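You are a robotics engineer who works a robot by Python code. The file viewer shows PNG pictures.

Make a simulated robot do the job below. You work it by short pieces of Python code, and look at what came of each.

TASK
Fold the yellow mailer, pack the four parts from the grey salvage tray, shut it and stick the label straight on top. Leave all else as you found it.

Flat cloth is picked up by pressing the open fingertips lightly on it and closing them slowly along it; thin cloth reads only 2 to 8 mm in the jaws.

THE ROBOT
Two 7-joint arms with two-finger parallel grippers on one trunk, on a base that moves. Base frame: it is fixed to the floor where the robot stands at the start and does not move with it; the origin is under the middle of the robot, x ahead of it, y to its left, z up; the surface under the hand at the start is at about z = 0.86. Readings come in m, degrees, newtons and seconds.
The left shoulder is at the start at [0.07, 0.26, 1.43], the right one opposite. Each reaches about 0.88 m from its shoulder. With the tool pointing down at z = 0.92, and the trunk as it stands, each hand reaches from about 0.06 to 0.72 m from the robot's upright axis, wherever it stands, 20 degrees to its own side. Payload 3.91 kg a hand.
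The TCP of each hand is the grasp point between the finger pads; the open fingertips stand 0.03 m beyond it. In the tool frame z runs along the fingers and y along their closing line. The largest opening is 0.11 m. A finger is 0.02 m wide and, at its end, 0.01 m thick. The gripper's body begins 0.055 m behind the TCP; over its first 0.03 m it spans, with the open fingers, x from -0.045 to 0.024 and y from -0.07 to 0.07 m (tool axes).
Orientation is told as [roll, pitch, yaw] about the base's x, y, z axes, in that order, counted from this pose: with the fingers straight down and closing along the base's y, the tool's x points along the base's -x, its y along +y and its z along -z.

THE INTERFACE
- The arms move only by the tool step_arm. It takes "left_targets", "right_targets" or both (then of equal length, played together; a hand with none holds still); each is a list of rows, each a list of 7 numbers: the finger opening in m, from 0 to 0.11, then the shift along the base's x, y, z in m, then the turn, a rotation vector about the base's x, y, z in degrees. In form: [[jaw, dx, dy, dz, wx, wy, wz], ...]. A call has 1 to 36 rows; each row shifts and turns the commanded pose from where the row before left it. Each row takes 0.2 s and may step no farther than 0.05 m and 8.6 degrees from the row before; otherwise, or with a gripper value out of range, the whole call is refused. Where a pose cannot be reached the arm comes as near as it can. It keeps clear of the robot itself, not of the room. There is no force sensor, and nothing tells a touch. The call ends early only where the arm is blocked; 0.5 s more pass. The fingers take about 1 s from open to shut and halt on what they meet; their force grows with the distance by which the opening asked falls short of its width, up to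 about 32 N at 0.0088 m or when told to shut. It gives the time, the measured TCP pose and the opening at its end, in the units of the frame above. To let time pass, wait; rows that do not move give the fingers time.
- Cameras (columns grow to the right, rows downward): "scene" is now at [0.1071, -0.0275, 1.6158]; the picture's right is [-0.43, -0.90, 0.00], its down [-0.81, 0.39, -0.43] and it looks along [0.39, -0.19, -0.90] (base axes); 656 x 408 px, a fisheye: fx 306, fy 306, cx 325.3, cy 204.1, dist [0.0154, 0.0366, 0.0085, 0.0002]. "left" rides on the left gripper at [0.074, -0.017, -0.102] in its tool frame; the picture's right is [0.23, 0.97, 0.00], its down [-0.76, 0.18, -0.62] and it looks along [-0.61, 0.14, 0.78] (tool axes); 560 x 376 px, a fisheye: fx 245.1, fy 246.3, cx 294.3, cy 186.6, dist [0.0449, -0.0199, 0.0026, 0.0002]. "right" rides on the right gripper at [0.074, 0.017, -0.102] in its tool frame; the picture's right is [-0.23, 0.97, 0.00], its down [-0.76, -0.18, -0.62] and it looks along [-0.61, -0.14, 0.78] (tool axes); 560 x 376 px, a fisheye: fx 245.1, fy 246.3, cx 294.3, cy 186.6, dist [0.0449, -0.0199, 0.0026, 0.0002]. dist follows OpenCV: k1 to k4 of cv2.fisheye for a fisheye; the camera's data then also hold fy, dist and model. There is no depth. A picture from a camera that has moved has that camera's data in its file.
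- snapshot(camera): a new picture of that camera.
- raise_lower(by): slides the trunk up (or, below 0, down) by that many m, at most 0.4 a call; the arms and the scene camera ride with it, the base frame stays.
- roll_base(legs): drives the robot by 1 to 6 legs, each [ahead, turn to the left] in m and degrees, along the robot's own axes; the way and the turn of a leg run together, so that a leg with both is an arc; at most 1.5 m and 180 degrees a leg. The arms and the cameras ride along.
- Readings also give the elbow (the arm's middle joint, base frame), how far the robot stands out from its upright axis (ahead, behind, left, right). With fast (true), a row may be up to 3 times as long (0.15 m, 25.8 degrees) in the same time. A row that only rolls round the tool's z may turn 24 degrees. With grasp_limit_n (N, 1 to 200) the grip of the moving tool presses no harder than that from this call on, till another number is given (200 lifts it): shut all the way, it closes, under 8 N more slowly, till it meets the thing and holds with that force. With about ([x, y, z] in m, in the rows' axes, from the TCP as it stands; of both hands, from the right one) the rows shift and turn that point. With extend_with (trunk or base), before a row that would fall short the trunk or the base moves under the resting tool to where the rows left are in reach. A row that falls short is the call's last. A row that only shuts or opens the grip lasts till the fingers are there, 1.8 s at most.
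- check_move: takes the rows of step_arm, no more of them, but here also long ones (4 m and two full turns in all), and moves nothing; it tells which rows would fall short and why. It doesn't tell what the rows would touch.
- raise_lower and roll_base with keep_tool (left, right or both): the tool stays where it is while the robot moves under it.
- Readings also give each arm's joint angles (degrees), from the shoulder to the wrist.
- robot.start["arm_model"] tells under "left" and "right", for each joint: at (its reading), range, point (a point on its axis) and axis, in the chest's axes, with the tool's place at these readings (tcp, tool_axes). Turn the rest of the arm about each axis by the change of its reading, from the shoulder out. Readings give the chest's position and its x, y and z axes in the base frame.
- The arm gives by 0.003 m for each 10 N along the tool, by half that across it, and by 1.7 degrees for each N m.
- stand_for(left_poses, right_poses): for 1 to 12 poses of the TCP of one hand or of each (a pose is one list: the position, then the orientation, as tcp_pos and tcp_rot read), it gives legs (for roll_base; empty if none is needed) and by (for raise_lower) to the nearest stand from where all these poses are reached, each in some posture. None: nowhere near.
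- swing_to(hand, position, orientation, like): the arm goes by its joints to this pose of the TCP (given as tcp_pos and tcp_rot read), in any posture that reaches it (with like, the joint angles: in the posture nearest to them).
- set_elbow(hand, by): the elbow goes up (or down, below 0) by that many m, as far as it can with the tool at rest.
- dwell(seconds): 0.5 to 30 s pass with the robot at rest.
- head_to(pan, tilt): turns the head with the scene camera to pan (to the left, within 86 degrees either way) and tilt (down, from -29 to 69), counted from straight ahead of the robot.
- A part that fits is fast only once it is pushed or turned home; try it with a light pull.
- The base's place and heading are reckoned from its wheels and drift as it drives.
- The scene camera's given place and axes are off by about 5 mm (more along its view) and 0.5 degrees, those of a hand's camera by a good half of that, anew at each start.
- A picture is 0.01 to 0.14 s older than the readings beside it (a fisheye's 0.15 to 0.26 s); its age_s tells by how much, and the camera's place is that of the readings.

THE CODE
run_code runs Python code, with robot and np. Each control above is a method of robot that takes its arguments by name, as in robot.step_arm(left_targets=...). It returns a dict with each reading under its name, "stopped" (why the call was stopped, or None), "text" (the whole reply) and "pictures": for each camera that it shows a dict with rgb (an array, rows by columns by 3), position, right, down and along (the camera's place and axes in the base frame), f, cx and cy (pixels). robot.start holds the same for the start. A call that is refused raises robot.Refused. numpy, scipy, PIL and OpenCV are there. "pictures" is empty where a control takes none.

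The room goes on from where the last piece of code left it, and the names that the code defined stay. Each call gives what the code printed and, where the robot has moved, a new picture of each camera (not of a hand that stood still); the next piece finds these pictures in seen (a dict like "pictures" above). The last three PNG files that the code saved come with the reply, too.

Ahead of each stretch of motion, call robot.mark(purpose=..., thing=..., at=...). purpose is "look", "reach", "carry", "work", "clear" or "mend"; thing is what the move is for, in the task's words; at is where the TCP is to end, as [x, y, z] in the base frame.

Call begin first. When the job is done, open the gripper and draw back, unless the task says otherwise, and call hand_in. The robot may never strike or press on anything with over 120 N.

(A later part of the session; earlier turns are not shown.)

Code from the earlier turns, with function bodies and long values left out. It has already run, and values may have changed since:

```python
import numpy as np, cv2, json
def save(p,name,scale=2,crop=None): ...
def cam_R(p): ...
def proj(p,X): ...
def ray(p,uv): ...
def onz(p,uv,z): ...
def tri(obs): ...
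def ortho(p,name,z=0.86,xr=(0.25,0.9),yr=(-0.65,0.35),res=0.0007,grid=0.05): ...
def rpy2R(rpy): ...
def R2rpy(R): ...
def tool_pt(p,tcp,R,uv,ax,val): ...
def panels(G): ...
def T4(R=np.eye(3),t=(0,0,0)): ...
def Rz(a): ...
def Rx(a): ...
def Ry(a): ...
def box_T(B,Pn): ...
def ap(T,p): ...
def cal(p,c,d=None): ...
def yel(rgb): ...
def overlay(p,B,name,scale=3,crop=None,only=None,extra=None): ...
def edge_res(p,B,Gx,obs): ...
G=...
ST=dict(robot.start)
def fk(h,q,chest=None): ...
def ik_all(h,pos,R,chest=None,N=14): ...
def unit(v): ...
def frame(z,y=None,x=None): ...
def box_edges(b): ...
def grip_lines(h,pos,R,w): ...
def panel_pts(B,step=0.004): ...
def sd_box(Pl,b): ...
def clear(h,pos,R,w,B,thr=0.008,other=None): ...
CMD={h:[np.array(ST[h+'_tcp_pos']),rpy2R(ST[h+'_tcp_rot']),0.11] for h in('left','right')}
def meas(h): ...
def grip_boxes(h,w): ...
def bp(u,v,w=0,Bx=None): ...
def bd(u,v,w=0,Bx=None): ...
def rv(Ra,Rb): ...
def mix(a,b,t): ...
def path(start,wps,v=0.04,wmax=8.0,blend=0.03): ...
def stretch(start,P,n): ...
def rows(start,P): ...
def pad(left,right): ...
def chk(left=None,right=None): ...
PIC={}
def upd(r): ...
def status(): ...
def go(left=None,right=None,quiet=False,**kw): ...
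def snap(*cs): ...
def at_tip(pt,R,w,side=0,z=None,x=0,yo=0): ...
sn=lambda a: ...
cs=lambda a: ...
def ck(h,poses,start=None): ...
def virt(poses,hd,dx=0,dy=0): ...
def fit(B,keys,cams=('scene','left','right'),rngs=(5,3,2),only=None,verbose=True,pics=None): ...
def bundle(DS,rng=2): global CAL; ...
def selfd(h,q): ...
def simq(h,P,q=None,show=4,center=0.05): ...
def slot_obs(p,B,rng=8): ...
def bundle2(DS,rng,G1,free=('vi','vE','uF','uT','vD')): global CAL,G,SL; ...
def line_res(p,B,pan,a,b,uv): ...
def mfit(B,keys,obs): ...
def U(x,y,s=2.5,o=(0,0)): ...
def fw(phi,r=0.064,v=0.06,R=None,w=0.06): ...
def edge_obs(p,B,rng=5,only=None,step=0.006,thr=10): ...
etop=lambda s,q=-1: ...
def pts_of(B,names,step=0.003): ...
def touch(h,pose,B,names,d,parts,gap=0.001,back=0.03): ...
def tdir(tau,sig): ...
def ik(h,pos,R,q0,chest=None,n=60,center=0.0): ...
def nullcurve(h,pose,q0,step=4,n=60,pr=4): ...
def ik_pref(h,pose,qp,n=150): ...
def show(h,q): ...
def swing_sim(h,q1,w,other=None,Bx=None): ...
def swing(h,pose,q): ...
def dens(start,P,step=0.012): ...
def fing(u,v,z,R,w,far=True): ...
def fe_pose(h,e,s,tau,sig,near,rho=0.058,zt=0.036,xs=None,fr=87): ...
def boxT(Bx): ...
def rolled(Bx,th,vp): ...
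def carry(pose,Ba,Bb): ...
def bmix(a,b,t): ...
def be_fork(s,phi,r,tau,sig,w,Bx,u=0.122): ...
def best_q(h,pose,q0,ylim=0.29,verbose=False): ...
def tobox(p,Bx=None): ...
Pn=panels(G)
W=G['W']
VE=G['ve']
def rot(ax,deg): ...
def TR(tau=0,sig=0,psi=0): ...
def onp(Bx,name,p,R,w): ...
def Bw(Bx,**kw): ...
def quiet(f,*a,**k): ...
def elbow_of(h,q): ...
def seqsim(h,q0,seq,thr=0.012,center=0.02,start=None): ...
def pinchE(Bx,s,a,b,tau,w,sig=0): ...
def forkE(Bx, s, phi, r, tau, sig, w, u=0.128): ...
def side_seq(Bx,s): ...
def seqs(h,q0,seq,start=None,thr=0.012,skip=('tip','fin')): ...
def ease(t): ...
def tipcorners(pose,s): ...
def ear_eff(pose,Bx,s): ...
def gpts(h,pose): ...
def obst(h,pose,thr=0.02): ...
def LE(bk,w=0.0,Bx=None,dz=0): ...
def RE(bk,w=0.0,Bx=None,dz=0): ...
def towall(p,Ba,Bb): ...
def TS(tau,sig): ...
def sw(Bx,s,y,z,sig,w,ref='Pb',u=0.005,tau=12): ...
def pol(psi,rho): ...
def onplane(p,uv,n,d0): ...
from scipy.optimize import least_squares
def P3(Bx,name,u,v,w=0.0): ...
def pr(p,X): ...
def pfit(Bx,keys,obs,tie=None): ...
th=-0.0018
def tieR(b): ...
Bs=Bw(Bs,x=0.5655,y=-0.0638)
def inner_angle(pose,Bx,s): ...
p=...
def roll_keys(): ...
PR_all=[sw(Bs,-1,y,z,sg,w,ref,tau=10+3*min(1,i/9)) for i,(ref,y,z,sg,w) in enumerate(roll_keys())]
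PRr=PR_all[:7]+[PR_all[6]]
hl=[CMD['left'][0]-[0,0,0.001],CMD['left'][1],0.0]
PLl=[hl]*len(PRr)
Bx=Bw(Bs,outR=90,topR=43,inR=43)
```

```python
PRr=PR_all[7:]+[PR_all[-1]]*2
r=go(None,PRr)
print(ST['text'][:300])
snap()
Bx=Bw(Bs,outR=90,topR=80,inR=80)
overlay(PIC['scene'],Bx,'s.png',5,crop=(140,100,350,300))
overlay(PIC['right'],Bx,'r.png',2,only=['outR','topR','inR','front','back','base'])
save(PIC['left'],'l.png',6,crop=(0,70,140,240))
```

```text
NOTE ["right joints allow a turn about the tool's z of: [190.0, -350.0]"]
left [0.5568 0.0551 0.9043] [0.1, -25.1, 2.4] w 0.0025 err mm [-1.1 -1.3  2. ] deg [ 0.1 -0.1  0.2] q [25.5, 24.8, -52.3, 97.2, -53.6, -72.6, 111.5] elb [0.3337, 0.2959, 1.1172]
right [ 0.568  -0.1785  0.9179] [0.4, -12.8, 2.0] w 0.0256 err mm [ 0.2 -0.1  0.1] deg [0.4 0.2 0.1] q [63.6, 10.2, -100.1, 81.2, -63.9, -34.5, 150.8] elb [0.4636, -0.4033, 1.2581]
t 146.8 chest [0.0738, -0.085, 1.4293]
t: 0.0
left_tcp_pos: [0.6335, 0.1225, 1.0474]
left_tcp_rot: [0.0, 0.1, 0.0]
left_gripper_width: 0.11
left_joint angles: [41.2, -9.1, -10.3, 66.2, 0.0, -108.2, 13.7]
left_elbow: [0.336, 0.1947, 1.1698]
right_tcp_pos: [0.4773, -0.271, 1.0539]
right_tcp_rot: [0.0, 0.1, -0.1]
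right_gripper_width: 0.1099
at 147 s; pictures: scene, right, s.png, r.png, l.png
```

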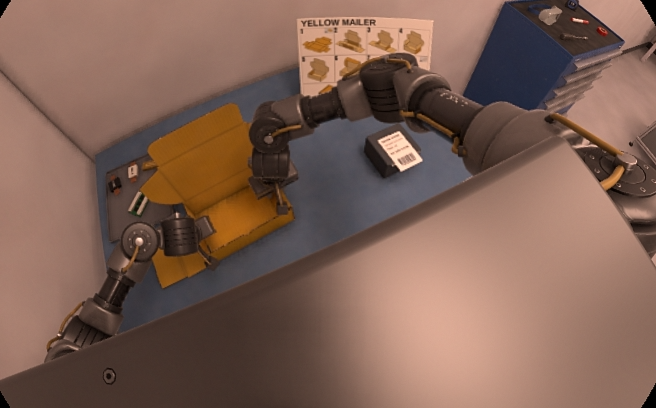

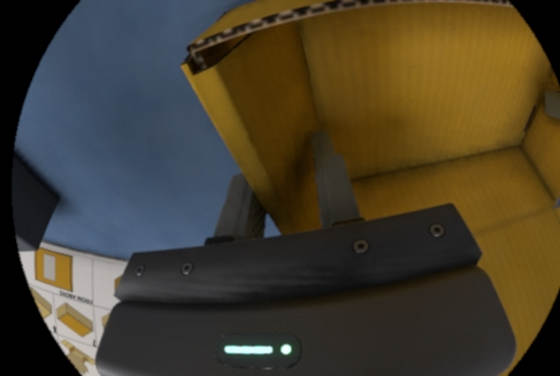

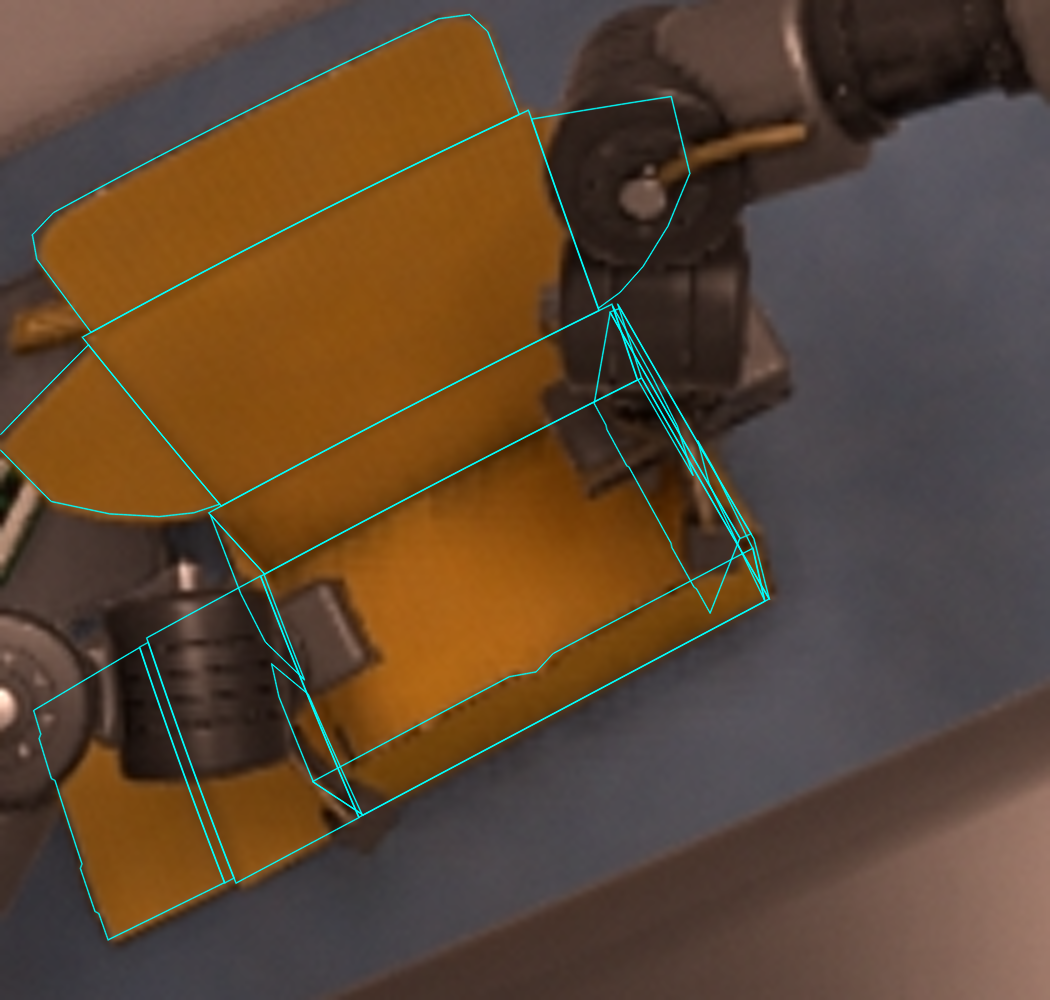

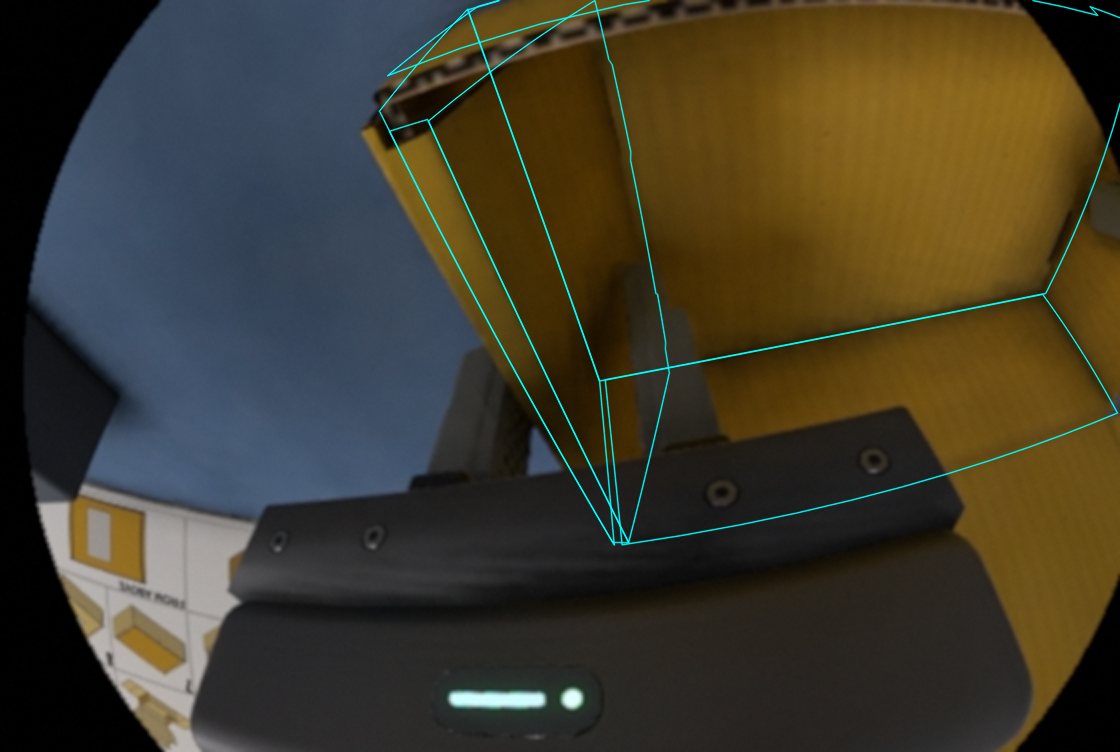

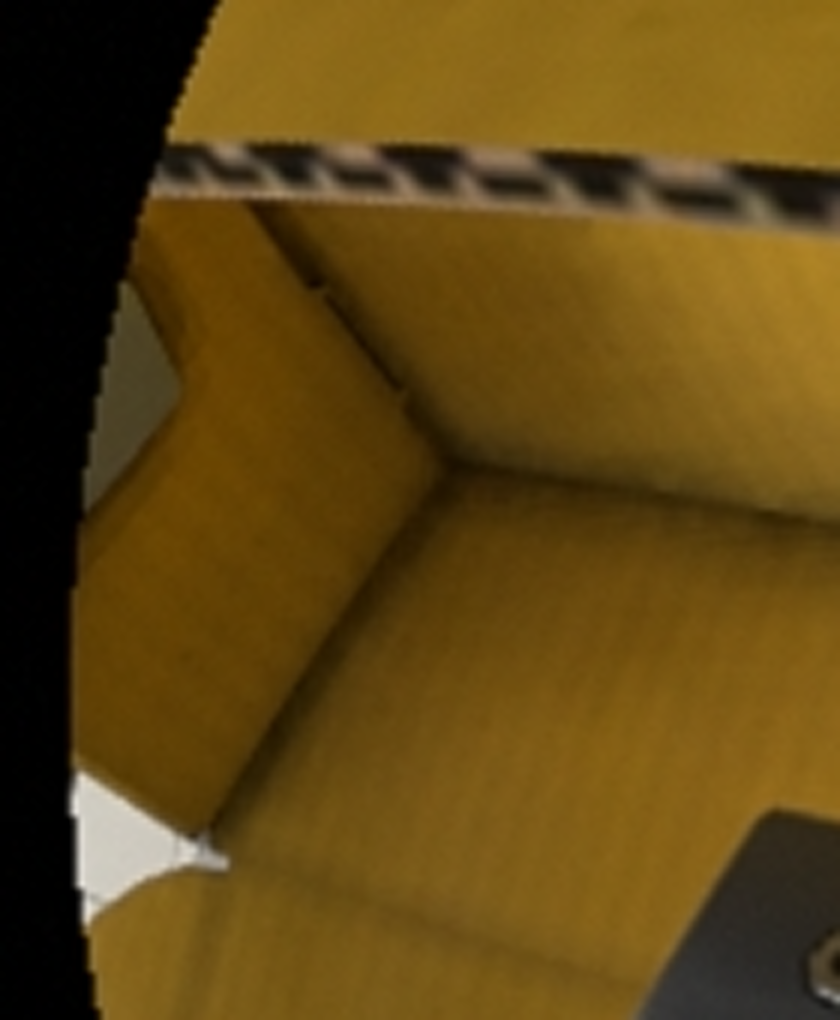

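```python
def swc(Bx,s,yc,z,w,tau=13): return sw(Bx,s,yc,z,0,w,'T',tau=tau)
PRr=[swc(Bs,-1,0.0022-0.010,0.022,0.020),swc(Bs,-1,0.002-0.0075,0.020,0.015),swc(Bs,-1,0.002-0.0055,0.018,0.011),swc(Bs,-1,-0.003,0.016,0.0055),swc(Bs,-1,-0.003,0.0145,0.0055),swc(Bs,-1,-0.003,0.013,0.0055)]
PRr+=[PRr[-1]]
robot.mark(purpose='work',thing='yellow mailer (press the right inner wall home)',at=[float(x) for x in PRr[-1][0]])
r=go(None,PRr)
print(r['text'] if isinstance(r,dict) else r)
snap()
Bx=Bw(Bs,outR=90,topR=90,inR=90)
overlay(PIC['right'],Bx,'r.png',2,only=['outR','topR','inR','front','back','base'])
save(PIC['right'],'r2.png',5,crop=(160,0,380,240))
save(PIC['left'],'l.png',6,crop=(0,70,140,240))
```

```text
NOTE ["right joints allow a turn about the tool's z of: [190.0, -350.0]"]
left [0.5566 0.0556 0.9043] [0.1, -25.1, 2.4] w 0.0025 err mm [-1.3 -0.8  2. ] deg [ 0.1 -0.1  0.2] q [25.8, 24.8, -52.5, 96.7, -53.2, -72.3, 111.3] elb [0.3332, 0.2973, 1.1154]
right [ 0.5689 -0.1818  0.9178] [1.6, -12.8, 1.7] w 0.0202 err mm [ 0.9  3.6 12. ] deg [1.6 0.3 0.1] q [63.3, 11.5, -99.7, 81.7, -62.2, -34.0, 149.2] elb [0.4583, -0.4116, 1.2527]
t 148.3 chest [0.0718, -0.0851, 1.4293]
True
at 148 s; pictures: scene, right, r.png, r2.png, l.png
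```

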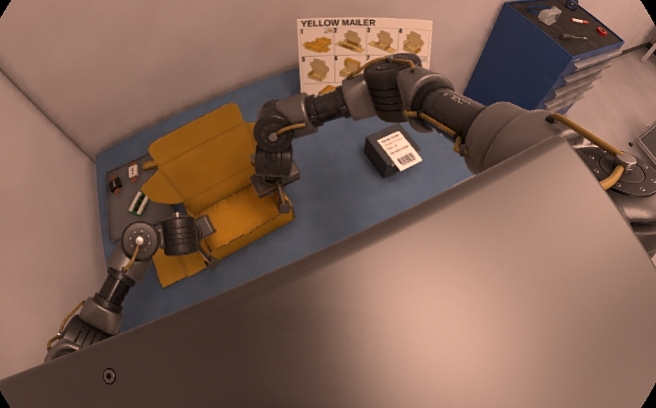

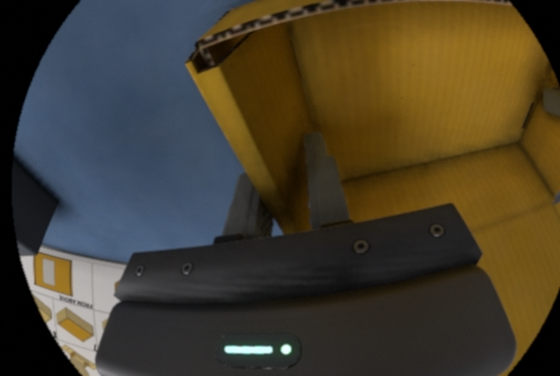

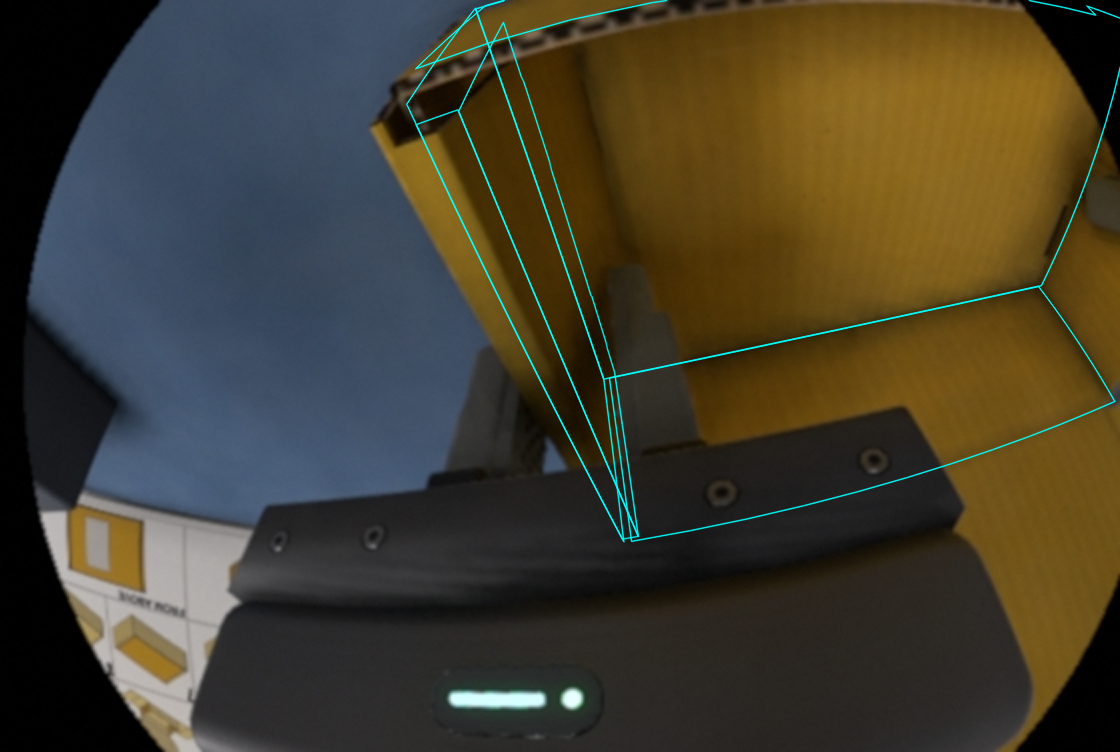

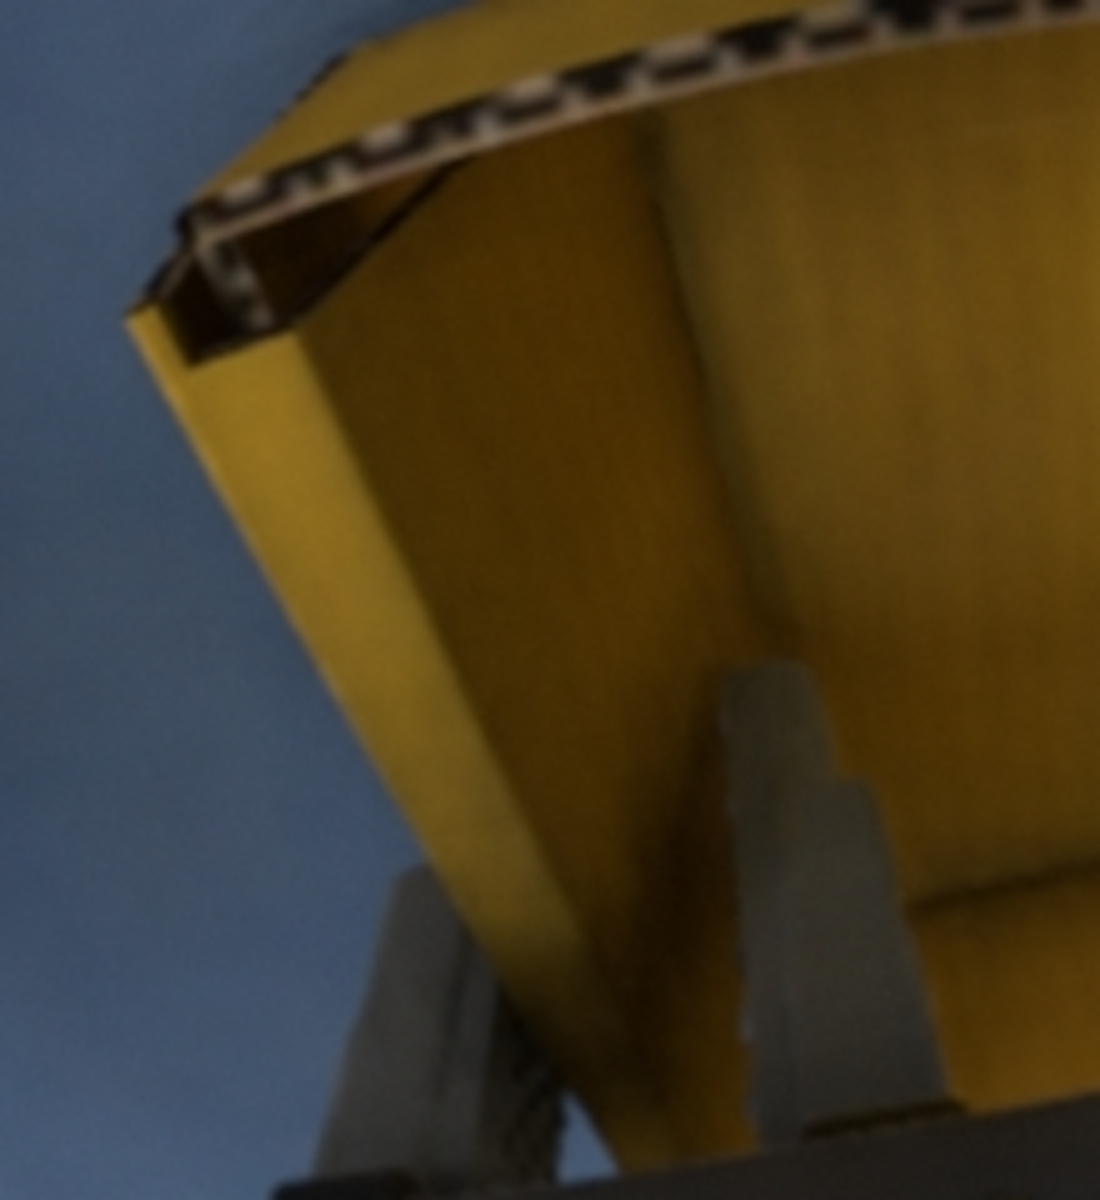

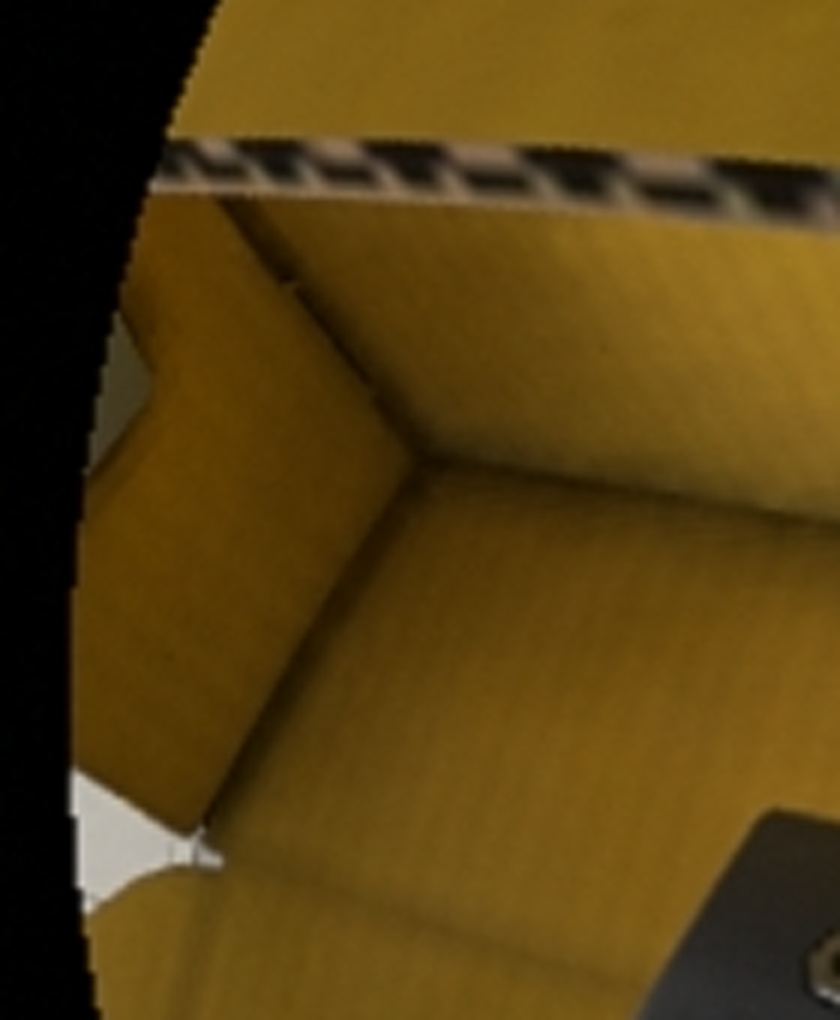

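```python
def go2(left=None,right=None,**kw):
    ok=go(left,right,**kw); return ok
_step=robot.step_arm
LAST={}
c=CMD['right']
PRr=[[c[0]+[0,0,0.007],c[1],0.0055],[c[0]+[0,0,0.0135],c[1],0.0055]]; PRr+=[PRr[-1]]*2
robot.mark(purpose='mend',thing='yellow mailer (free the right inner wall\'s tabs)',at=[float(x) for x in PRr[-1][0]])
go(None,PRr)
print([k for k in ST.keys()])
snap()
save(PIC['right'],'r2.png',5,crop=(160,0,380,240))
save(PIC['left'],'l.png',6,crop=(0,70,140,240))
```

```text
NOTE ["right joints allow a turn about the tool's z of: [200.0, -350.0]"]
left [0.557  0.0548 0.9042] [0.0, -25.1, 2.3] w 0.0024 err mm [-0.9 -1.6  1.9] deg [ 0.  -0.1  0. ] q [25.6, 24.7, -52.4, 97.2, -53.5, -72.6, 111.5] elb [0.3349, 0.2964, 1.1186]
right [ 0.5661 -0.1873  0.9211] [1.2, -13.0, 1.8] w 0.0145 err mm [-1.9 -1.9  1.8] deg [1.2 0.  0.1] q [63.3, 12.0, -99.4, 82.9, -63.4, -34.9, 150.2] elb [0.4607, -0.4176, 1.256]
t 149.7 chest [0.0742, -0.0862, 1.4304]
['stopped', 'text', 't', 'left_tcp_pos', 'left_tcp_rot', 'left_gripper_width', 'left_joint angles', 'left_elbow', 'right_tcp_pos', 'right_tcp_rot', 'right_gripper_width', 'right_joint angles', 'right_elbow', 'trunk travel left (down, up)', 'robot x, y, heading', 'stands out', 'chest position', 'chest axes', 'head pan, tilt', 'pictures', 'arm_model', 'taken', "left joints allow a turn about the tool's z of", "right joints allow a turn about the tool's z of", 'stopped in row 1 (left hand)']
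at 150 s; pictures: scene, right, r2.png, l.png
```

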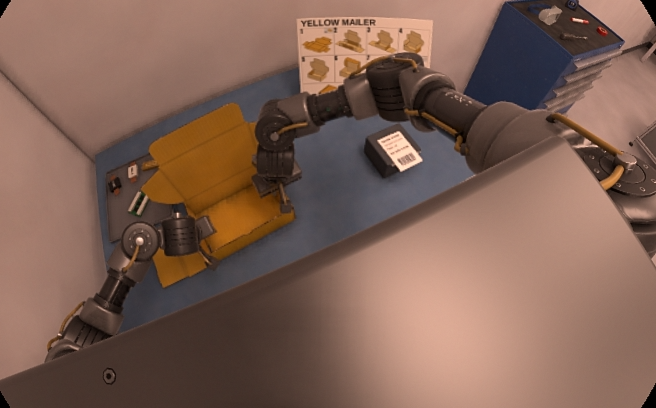

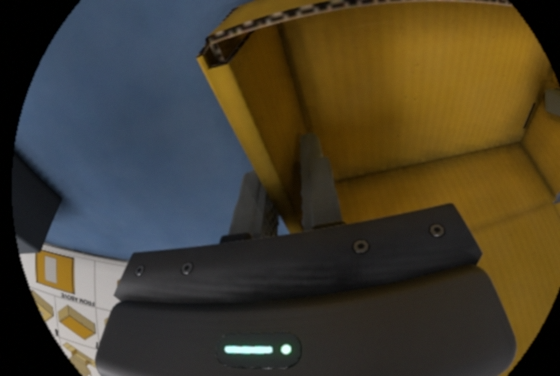

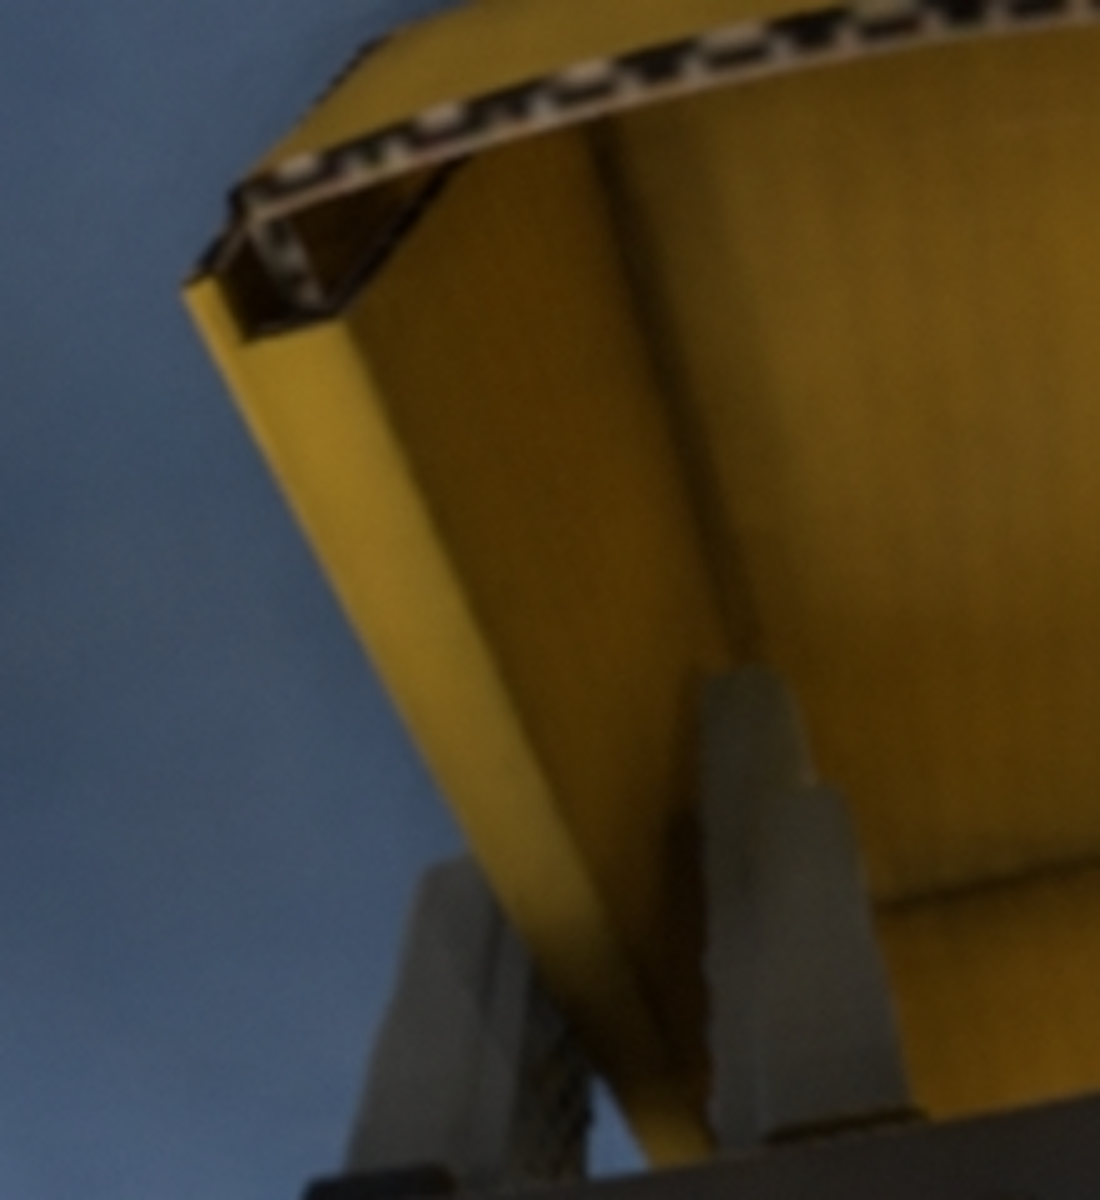

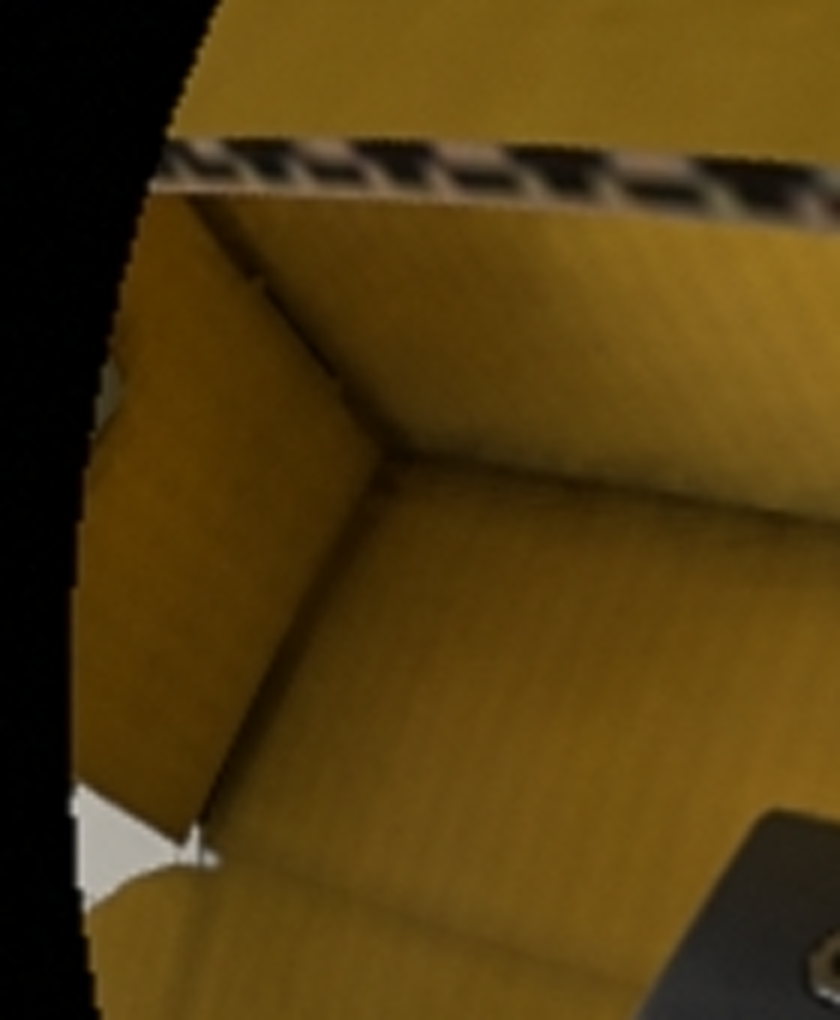

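```python
p=PIC['right']; th=-0.0018
obs=[(p,'outR',(-0.0801,-G['vo'],th),(197,58)),(p,'inR',(-0.0768,-G['vs'],th),(229,64)),(p,'front',(-G['uF'],-VE-0.0018,th),(207,38)),
     (p,'inR',(-0.07,-G['vi'],th),(0.07,-G['vi'],th),(277,24)),(p,'inR',(-0.07,-G['vi'],th),(0.07,-G['vi'],th),(304,120)),
     (p,'topR',(-0.077,-G['vo'],th),(208.5,68.5))]
Bx=pfit(Bw(Bs,outR=87,topR=70,inR=100),['x','y','z','outR','topR','inR'],obs)
for nm,pt in [('tab',('inR',0.042,-G['vi']-0.003,-0.0009)),('C',('inR',0,-G['vs'],0)),('top',('outR',0,-G['vo'],0))]:
    t=tobox(P3(Bx,*pt),Bx); print(nm,round(-t[1]-W,4),round(t[2],4))
m=meas('right'); print([np.round(tobox(c,Bx),4) for c in tipcorners(m,1)][::2],[np.round(tobox(c,Bx),4) for c in tipcorners(m,-1)][::2])
overlay(p,Bx,'r.png',5,crop=(160,0,380,240),only=['outR','topR','inR','front','feR'])
overlay(PIC['scene'],Bx,'s.png',6,crop=(180,140,330,290))
```

```text
{'x': 0.5699, 'y': -0.0707, 'z': 0.8524, 'outR': 88.6243, 'topR': 65.6142, 'inR': 105.8614} res [ 3.   1.5  0.  -1.1 -0.3 -0.7  0.4 -0.5 -2.7  0.5]
tab -0.018 0.0027
C -0.0035 0.0802
top 0.0019 0.0776
[array([ 0.0087, -0.1086,  0.0419]), array([-0.0108, -0.1085,  0.0374])] [array([ 0.0087, -0.1231,  0.0416]), array([-0.0108, -0.123 ,  0.0371])]
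at 150 s; pictures: r.png, s.png
```

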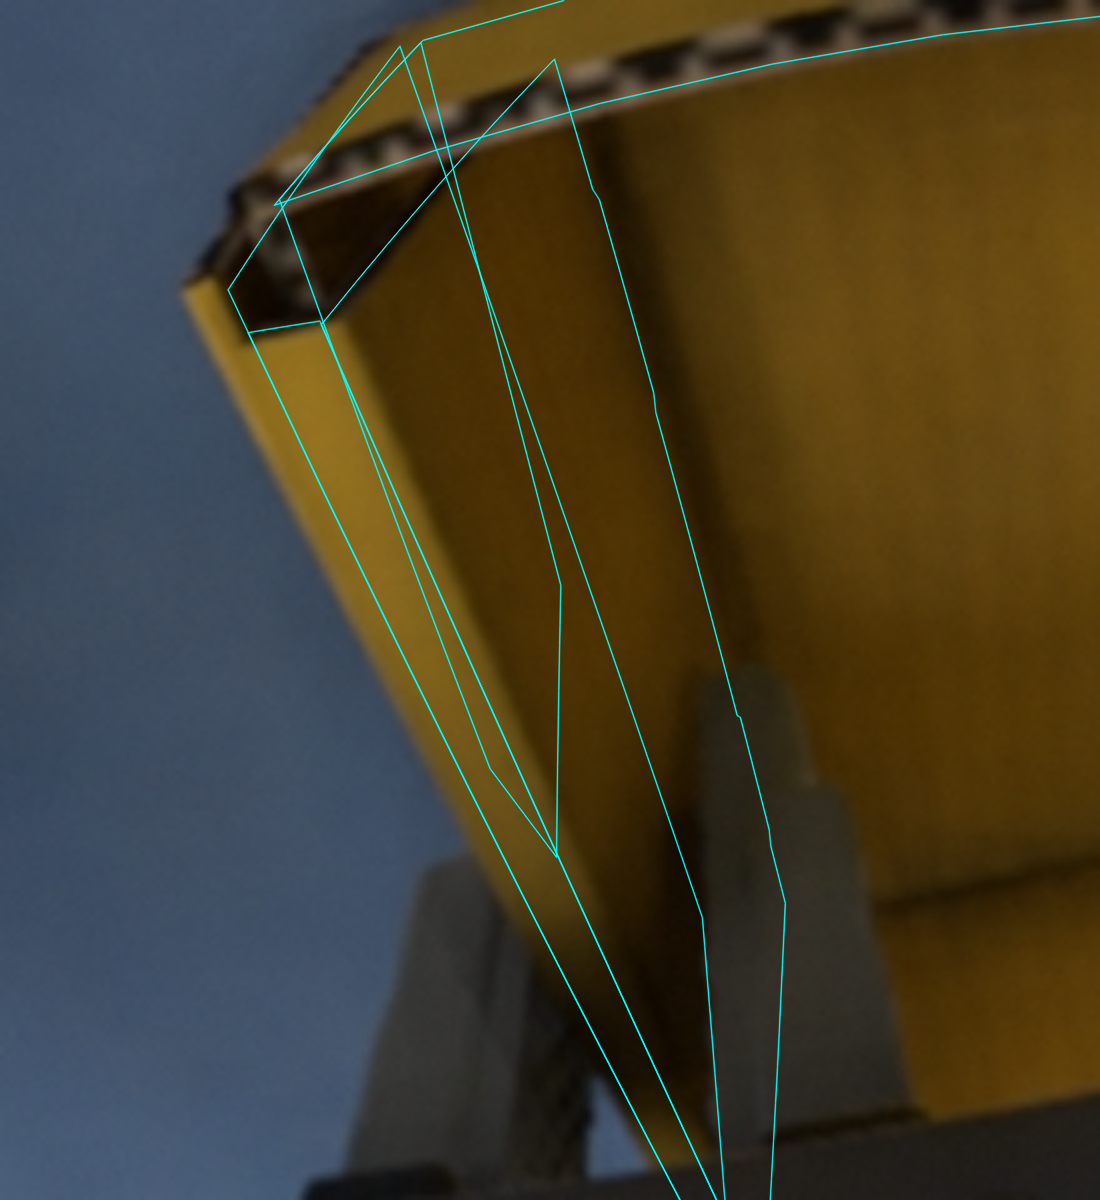

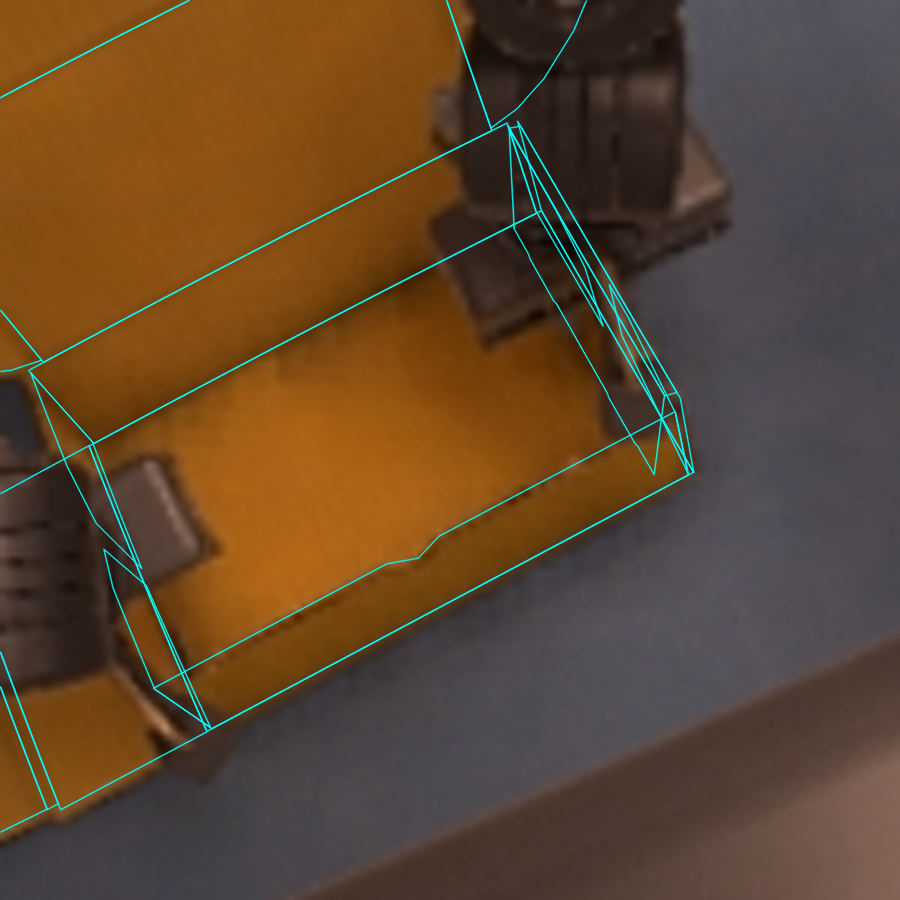

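```python
Bs=Bw(Bs,y=-0.0662)
def swt(Bx,s,ytop,ztip,sig,w,wask=None,tau=13):
    # outer pad passes through the wall's top corner (ytop, 0.079); fingertips at ztip
    y=ytop-(0.079-ztip)*np.tan(np.radians(sig))
    p=sw(Bx,s,y,ztip,sig,w,'Po',tau=tau); p[2]=w if wask is None else wask; return p
c=CMD['right']
PRr=[[c[0]+[0,0.002,0],c[1],0.026],swt(Bs,-1,0.005,0.021,-2.5,0.032),swt(Bs,-1,0.004,0.013,-5,0.032),swt(Bs,-1,0.003,0.013,-5,0.026,0.024),swt(Bs,-1,0.0025,0.0135,-5,0.021,0.014),swt(Bs,-1,0.002,0.014,-4,0.016,0.004),swt(Bs,-1,0.002,0.0145,-2.5,0.012,0.001)]
PRr+=[PRr[-1]]*2
for p in PRr: print(np.round(p[0],4),np.round(R2rpy(p[1]),1),p[2],[c for c in clear('right',*p,Bw(Bs,outR=89,topR=66,inR=105),thr=0.012) if c[0][:3] not in ('tip','fin') or c[1]=='base'])
chk(None,PRr)
robot.mark(purpose='work',thing='yellow mailer (press the right inner wall out against the ears)',at=[float(x) for x in PRr[-1][0]])
go(None,PRr)
snap()
save(PIC['right'],'r2.png',5,crop=(160,0,380,240))
save(PIC['left'],'l.png',6,crop=(0,70,140,240))
```

```text
[ 0.568  -0.1834  0.9193] [  0. -13.   2.] 0.026 []
[ 0.5678 -0.181   0.913 ] [ -2.6 -13.    2.6] 0.032 []
[ 0.5678 -0.1819  0.9043] [ -5.1 -12.9   3.2] 0.032 [('tip+', 'base', 9.6), ('body', 'topR', 11.6), ('body', 'inR', 11.6)]
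[ 0.5679 -0.1839  0.9045] [ -5.1 -12.9   3.2] 0.024 [('tip+', 'base', 10.1), ('body', 'topR', 11.7), ('body', 'inR', 11.7)]
[ 0.5679 -0.1858  0.9052] [ -5.1 -12.9   3.2] 0.014 [('tip+', 'base', 11.4)]
[ 0.568  -0.1872  0.9061] [ -4.1 -13.    2.9] 0.004 []
[ 0.568  -0.1882  0.907 ] [ -2.6 -13.    2.6] 0.001 []
[ 0.568  -0.1882  0.907 ] [ -2.6 -13.    2.6] 0.001 []
[ 0.568  -0.1882  0.907 ] [ -2.6 -13.    2.6] 0.001 []
check 9 rows: every row is in reach
NOTE ["right joints allow a turn about the tool's z of: [200.0, -350.0]"]
left [0.5564 0.0557 0.9047] [-0.2, -25.1, 2.3] w 0.0026 err mm [-1.5 -0.7  2.4] deg [-0.2 -0.1 -0. ] q [25.7, 25.1, -52.8, 97.2, -52.8, -72.0, 111.2] elb [0.3321, 0.3003, 1.1206]
right [ 0.5682 -0.1874  0.9075] [-1.1, -12.9, 2.6] w 0.0088 err mm [0.2 0.8 0.5] deg [1.4 0.2 0.4] q [63.1, 10.0, -101.7, 79.7, -62.7, -34.9, 149.5] elb [0.4602, -0.4026, 1.2532]
t 151.6 chest [0.0739, -0.0851, 1.4307]
at 152 s; pictures: scene, right, r2.png, l.png
```

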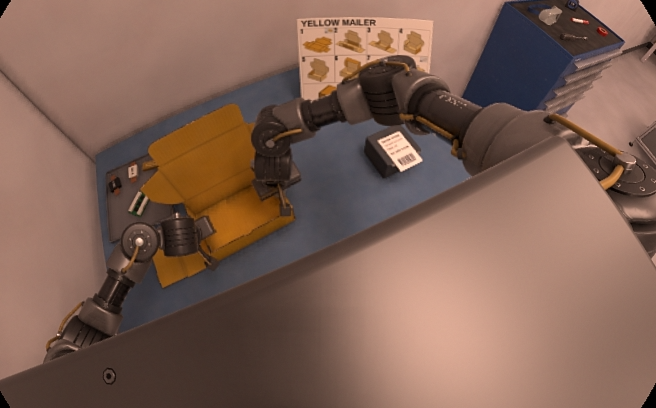

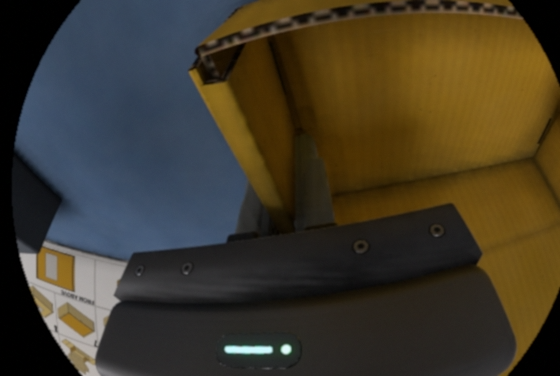

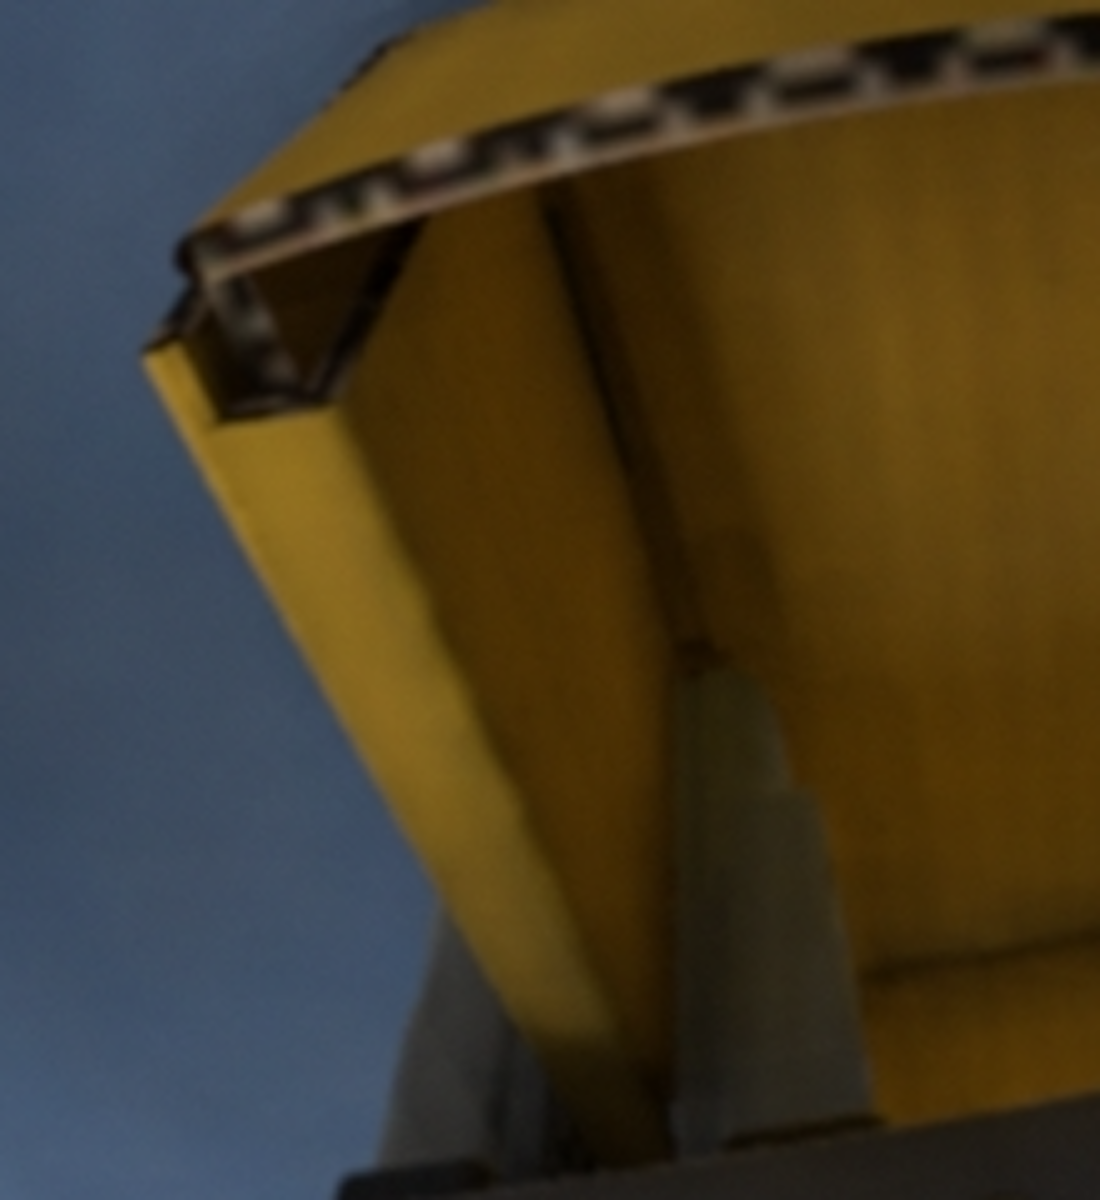

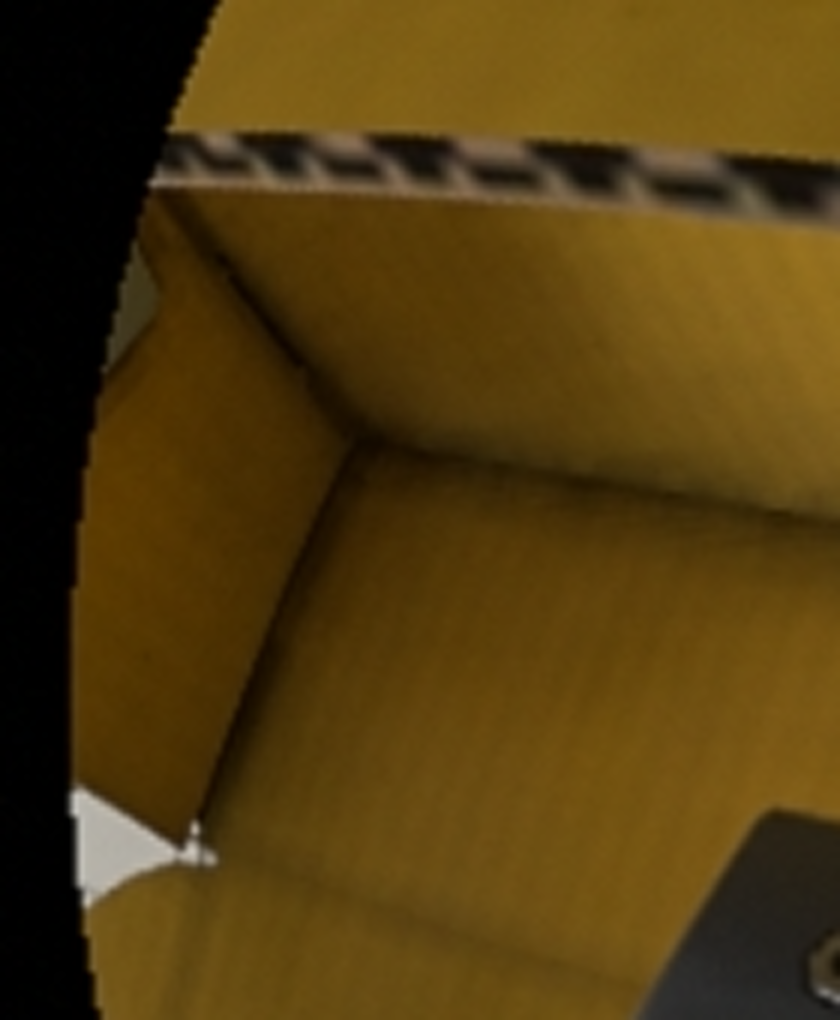

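```python
m=meas('right'); t=tobox(m[0],Bs); print(t, -t[1]-W)
yc=-t[1]-W
PRr=[swc(Bs,-1,yc,0.0145,0.0068),swc(Bs,-1,yc,0.012,0.0068),swc(Bs,-1,yc,0.009,0.0068),swc(Bs,-1,yc,0.006,0.0068)]
PRr+=[PRr[-1]]*2
robot.mark(purpose='work',thing='yellow mailer (press the right wall\'s top down)',at=[float(x) for x in PRr[-1][0]])
rr=rows(CMD['right'],PRr); print(np.round(rr,4))
r=robot.step_arm(right_targets=[[float(x) for x in a] for a in rr]); upd(r); CMD['right']=PRr[-1]
print(r['text'])
snap()
save(PIC['right'],'r2.png',5,crop=(160,0,380,240))
save(PIC['left'],'l.png',6,crop=(0,70,140,240))
```

```text
[-0.0015 -0.1212  0.0462] -0.003386154333231195
[[ 0.0068 -0.      0.0008  0.0003  2.4985  0.0872  0.    ]
 [ 0.0068  0.      0.     -0.0025  0.      0.      0.    ]
 [ 0.0068  0.      0.     -0.003   0.      0.      0.    ]
 [ 0.0068  0.      0.     -0.003   0.      0.      0.    ]
 [ 0.0068  0.      0.      0.      0.      0.      0.    ]
 [ 0.0068  0.      0.      0.      0.      0.      0.    ]]
t: 152.9
left_tcp_pos: [0.5564, 0.0557, 0.9048]
left_tcp_rot: [0.0, -25.1, 2.2]
left_gripper_width: 0.0025
left_joint angles: [25.8, 25.0, -52.8, 97.0, -52.9, -72.2, 111.2]
left_elbow: [0.3369, 0.2988, 1.1179]
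right_tcp_pos: [0.5678, -0.1872, 0.9043]
right_tcp_rot: [0.1, -13.0, 2.0]
right_gripper_width: 0.0095
right_joint angles: [62.4, 10.8, -101.4, 79.5, -60.8, -34.8, 148.0]
right_elbow: [0.4579, -0.4051, 1.2488]
right joints allow a turn about the tool's z of: [190.0, -340.0]
trunk travel left (down, up): [-0.94, 0.0]
robot x, y, heading: [0.0696, -0.0835, -2.8]
stands out: [0.543, 0.284, 0.478, 0.373]
chest position: [0.0736, -0.0861, 1.4303]
chest axes: [[0.9985, -0.0544, 0.0008], [0.0544, 0.9985, -0.0001], [-0.0008, 0.0002, 1.0]]
head pan, tilt: [-25.7, 64.4]
at 153 s; pictures: scene, right, r2.png, l.png
```

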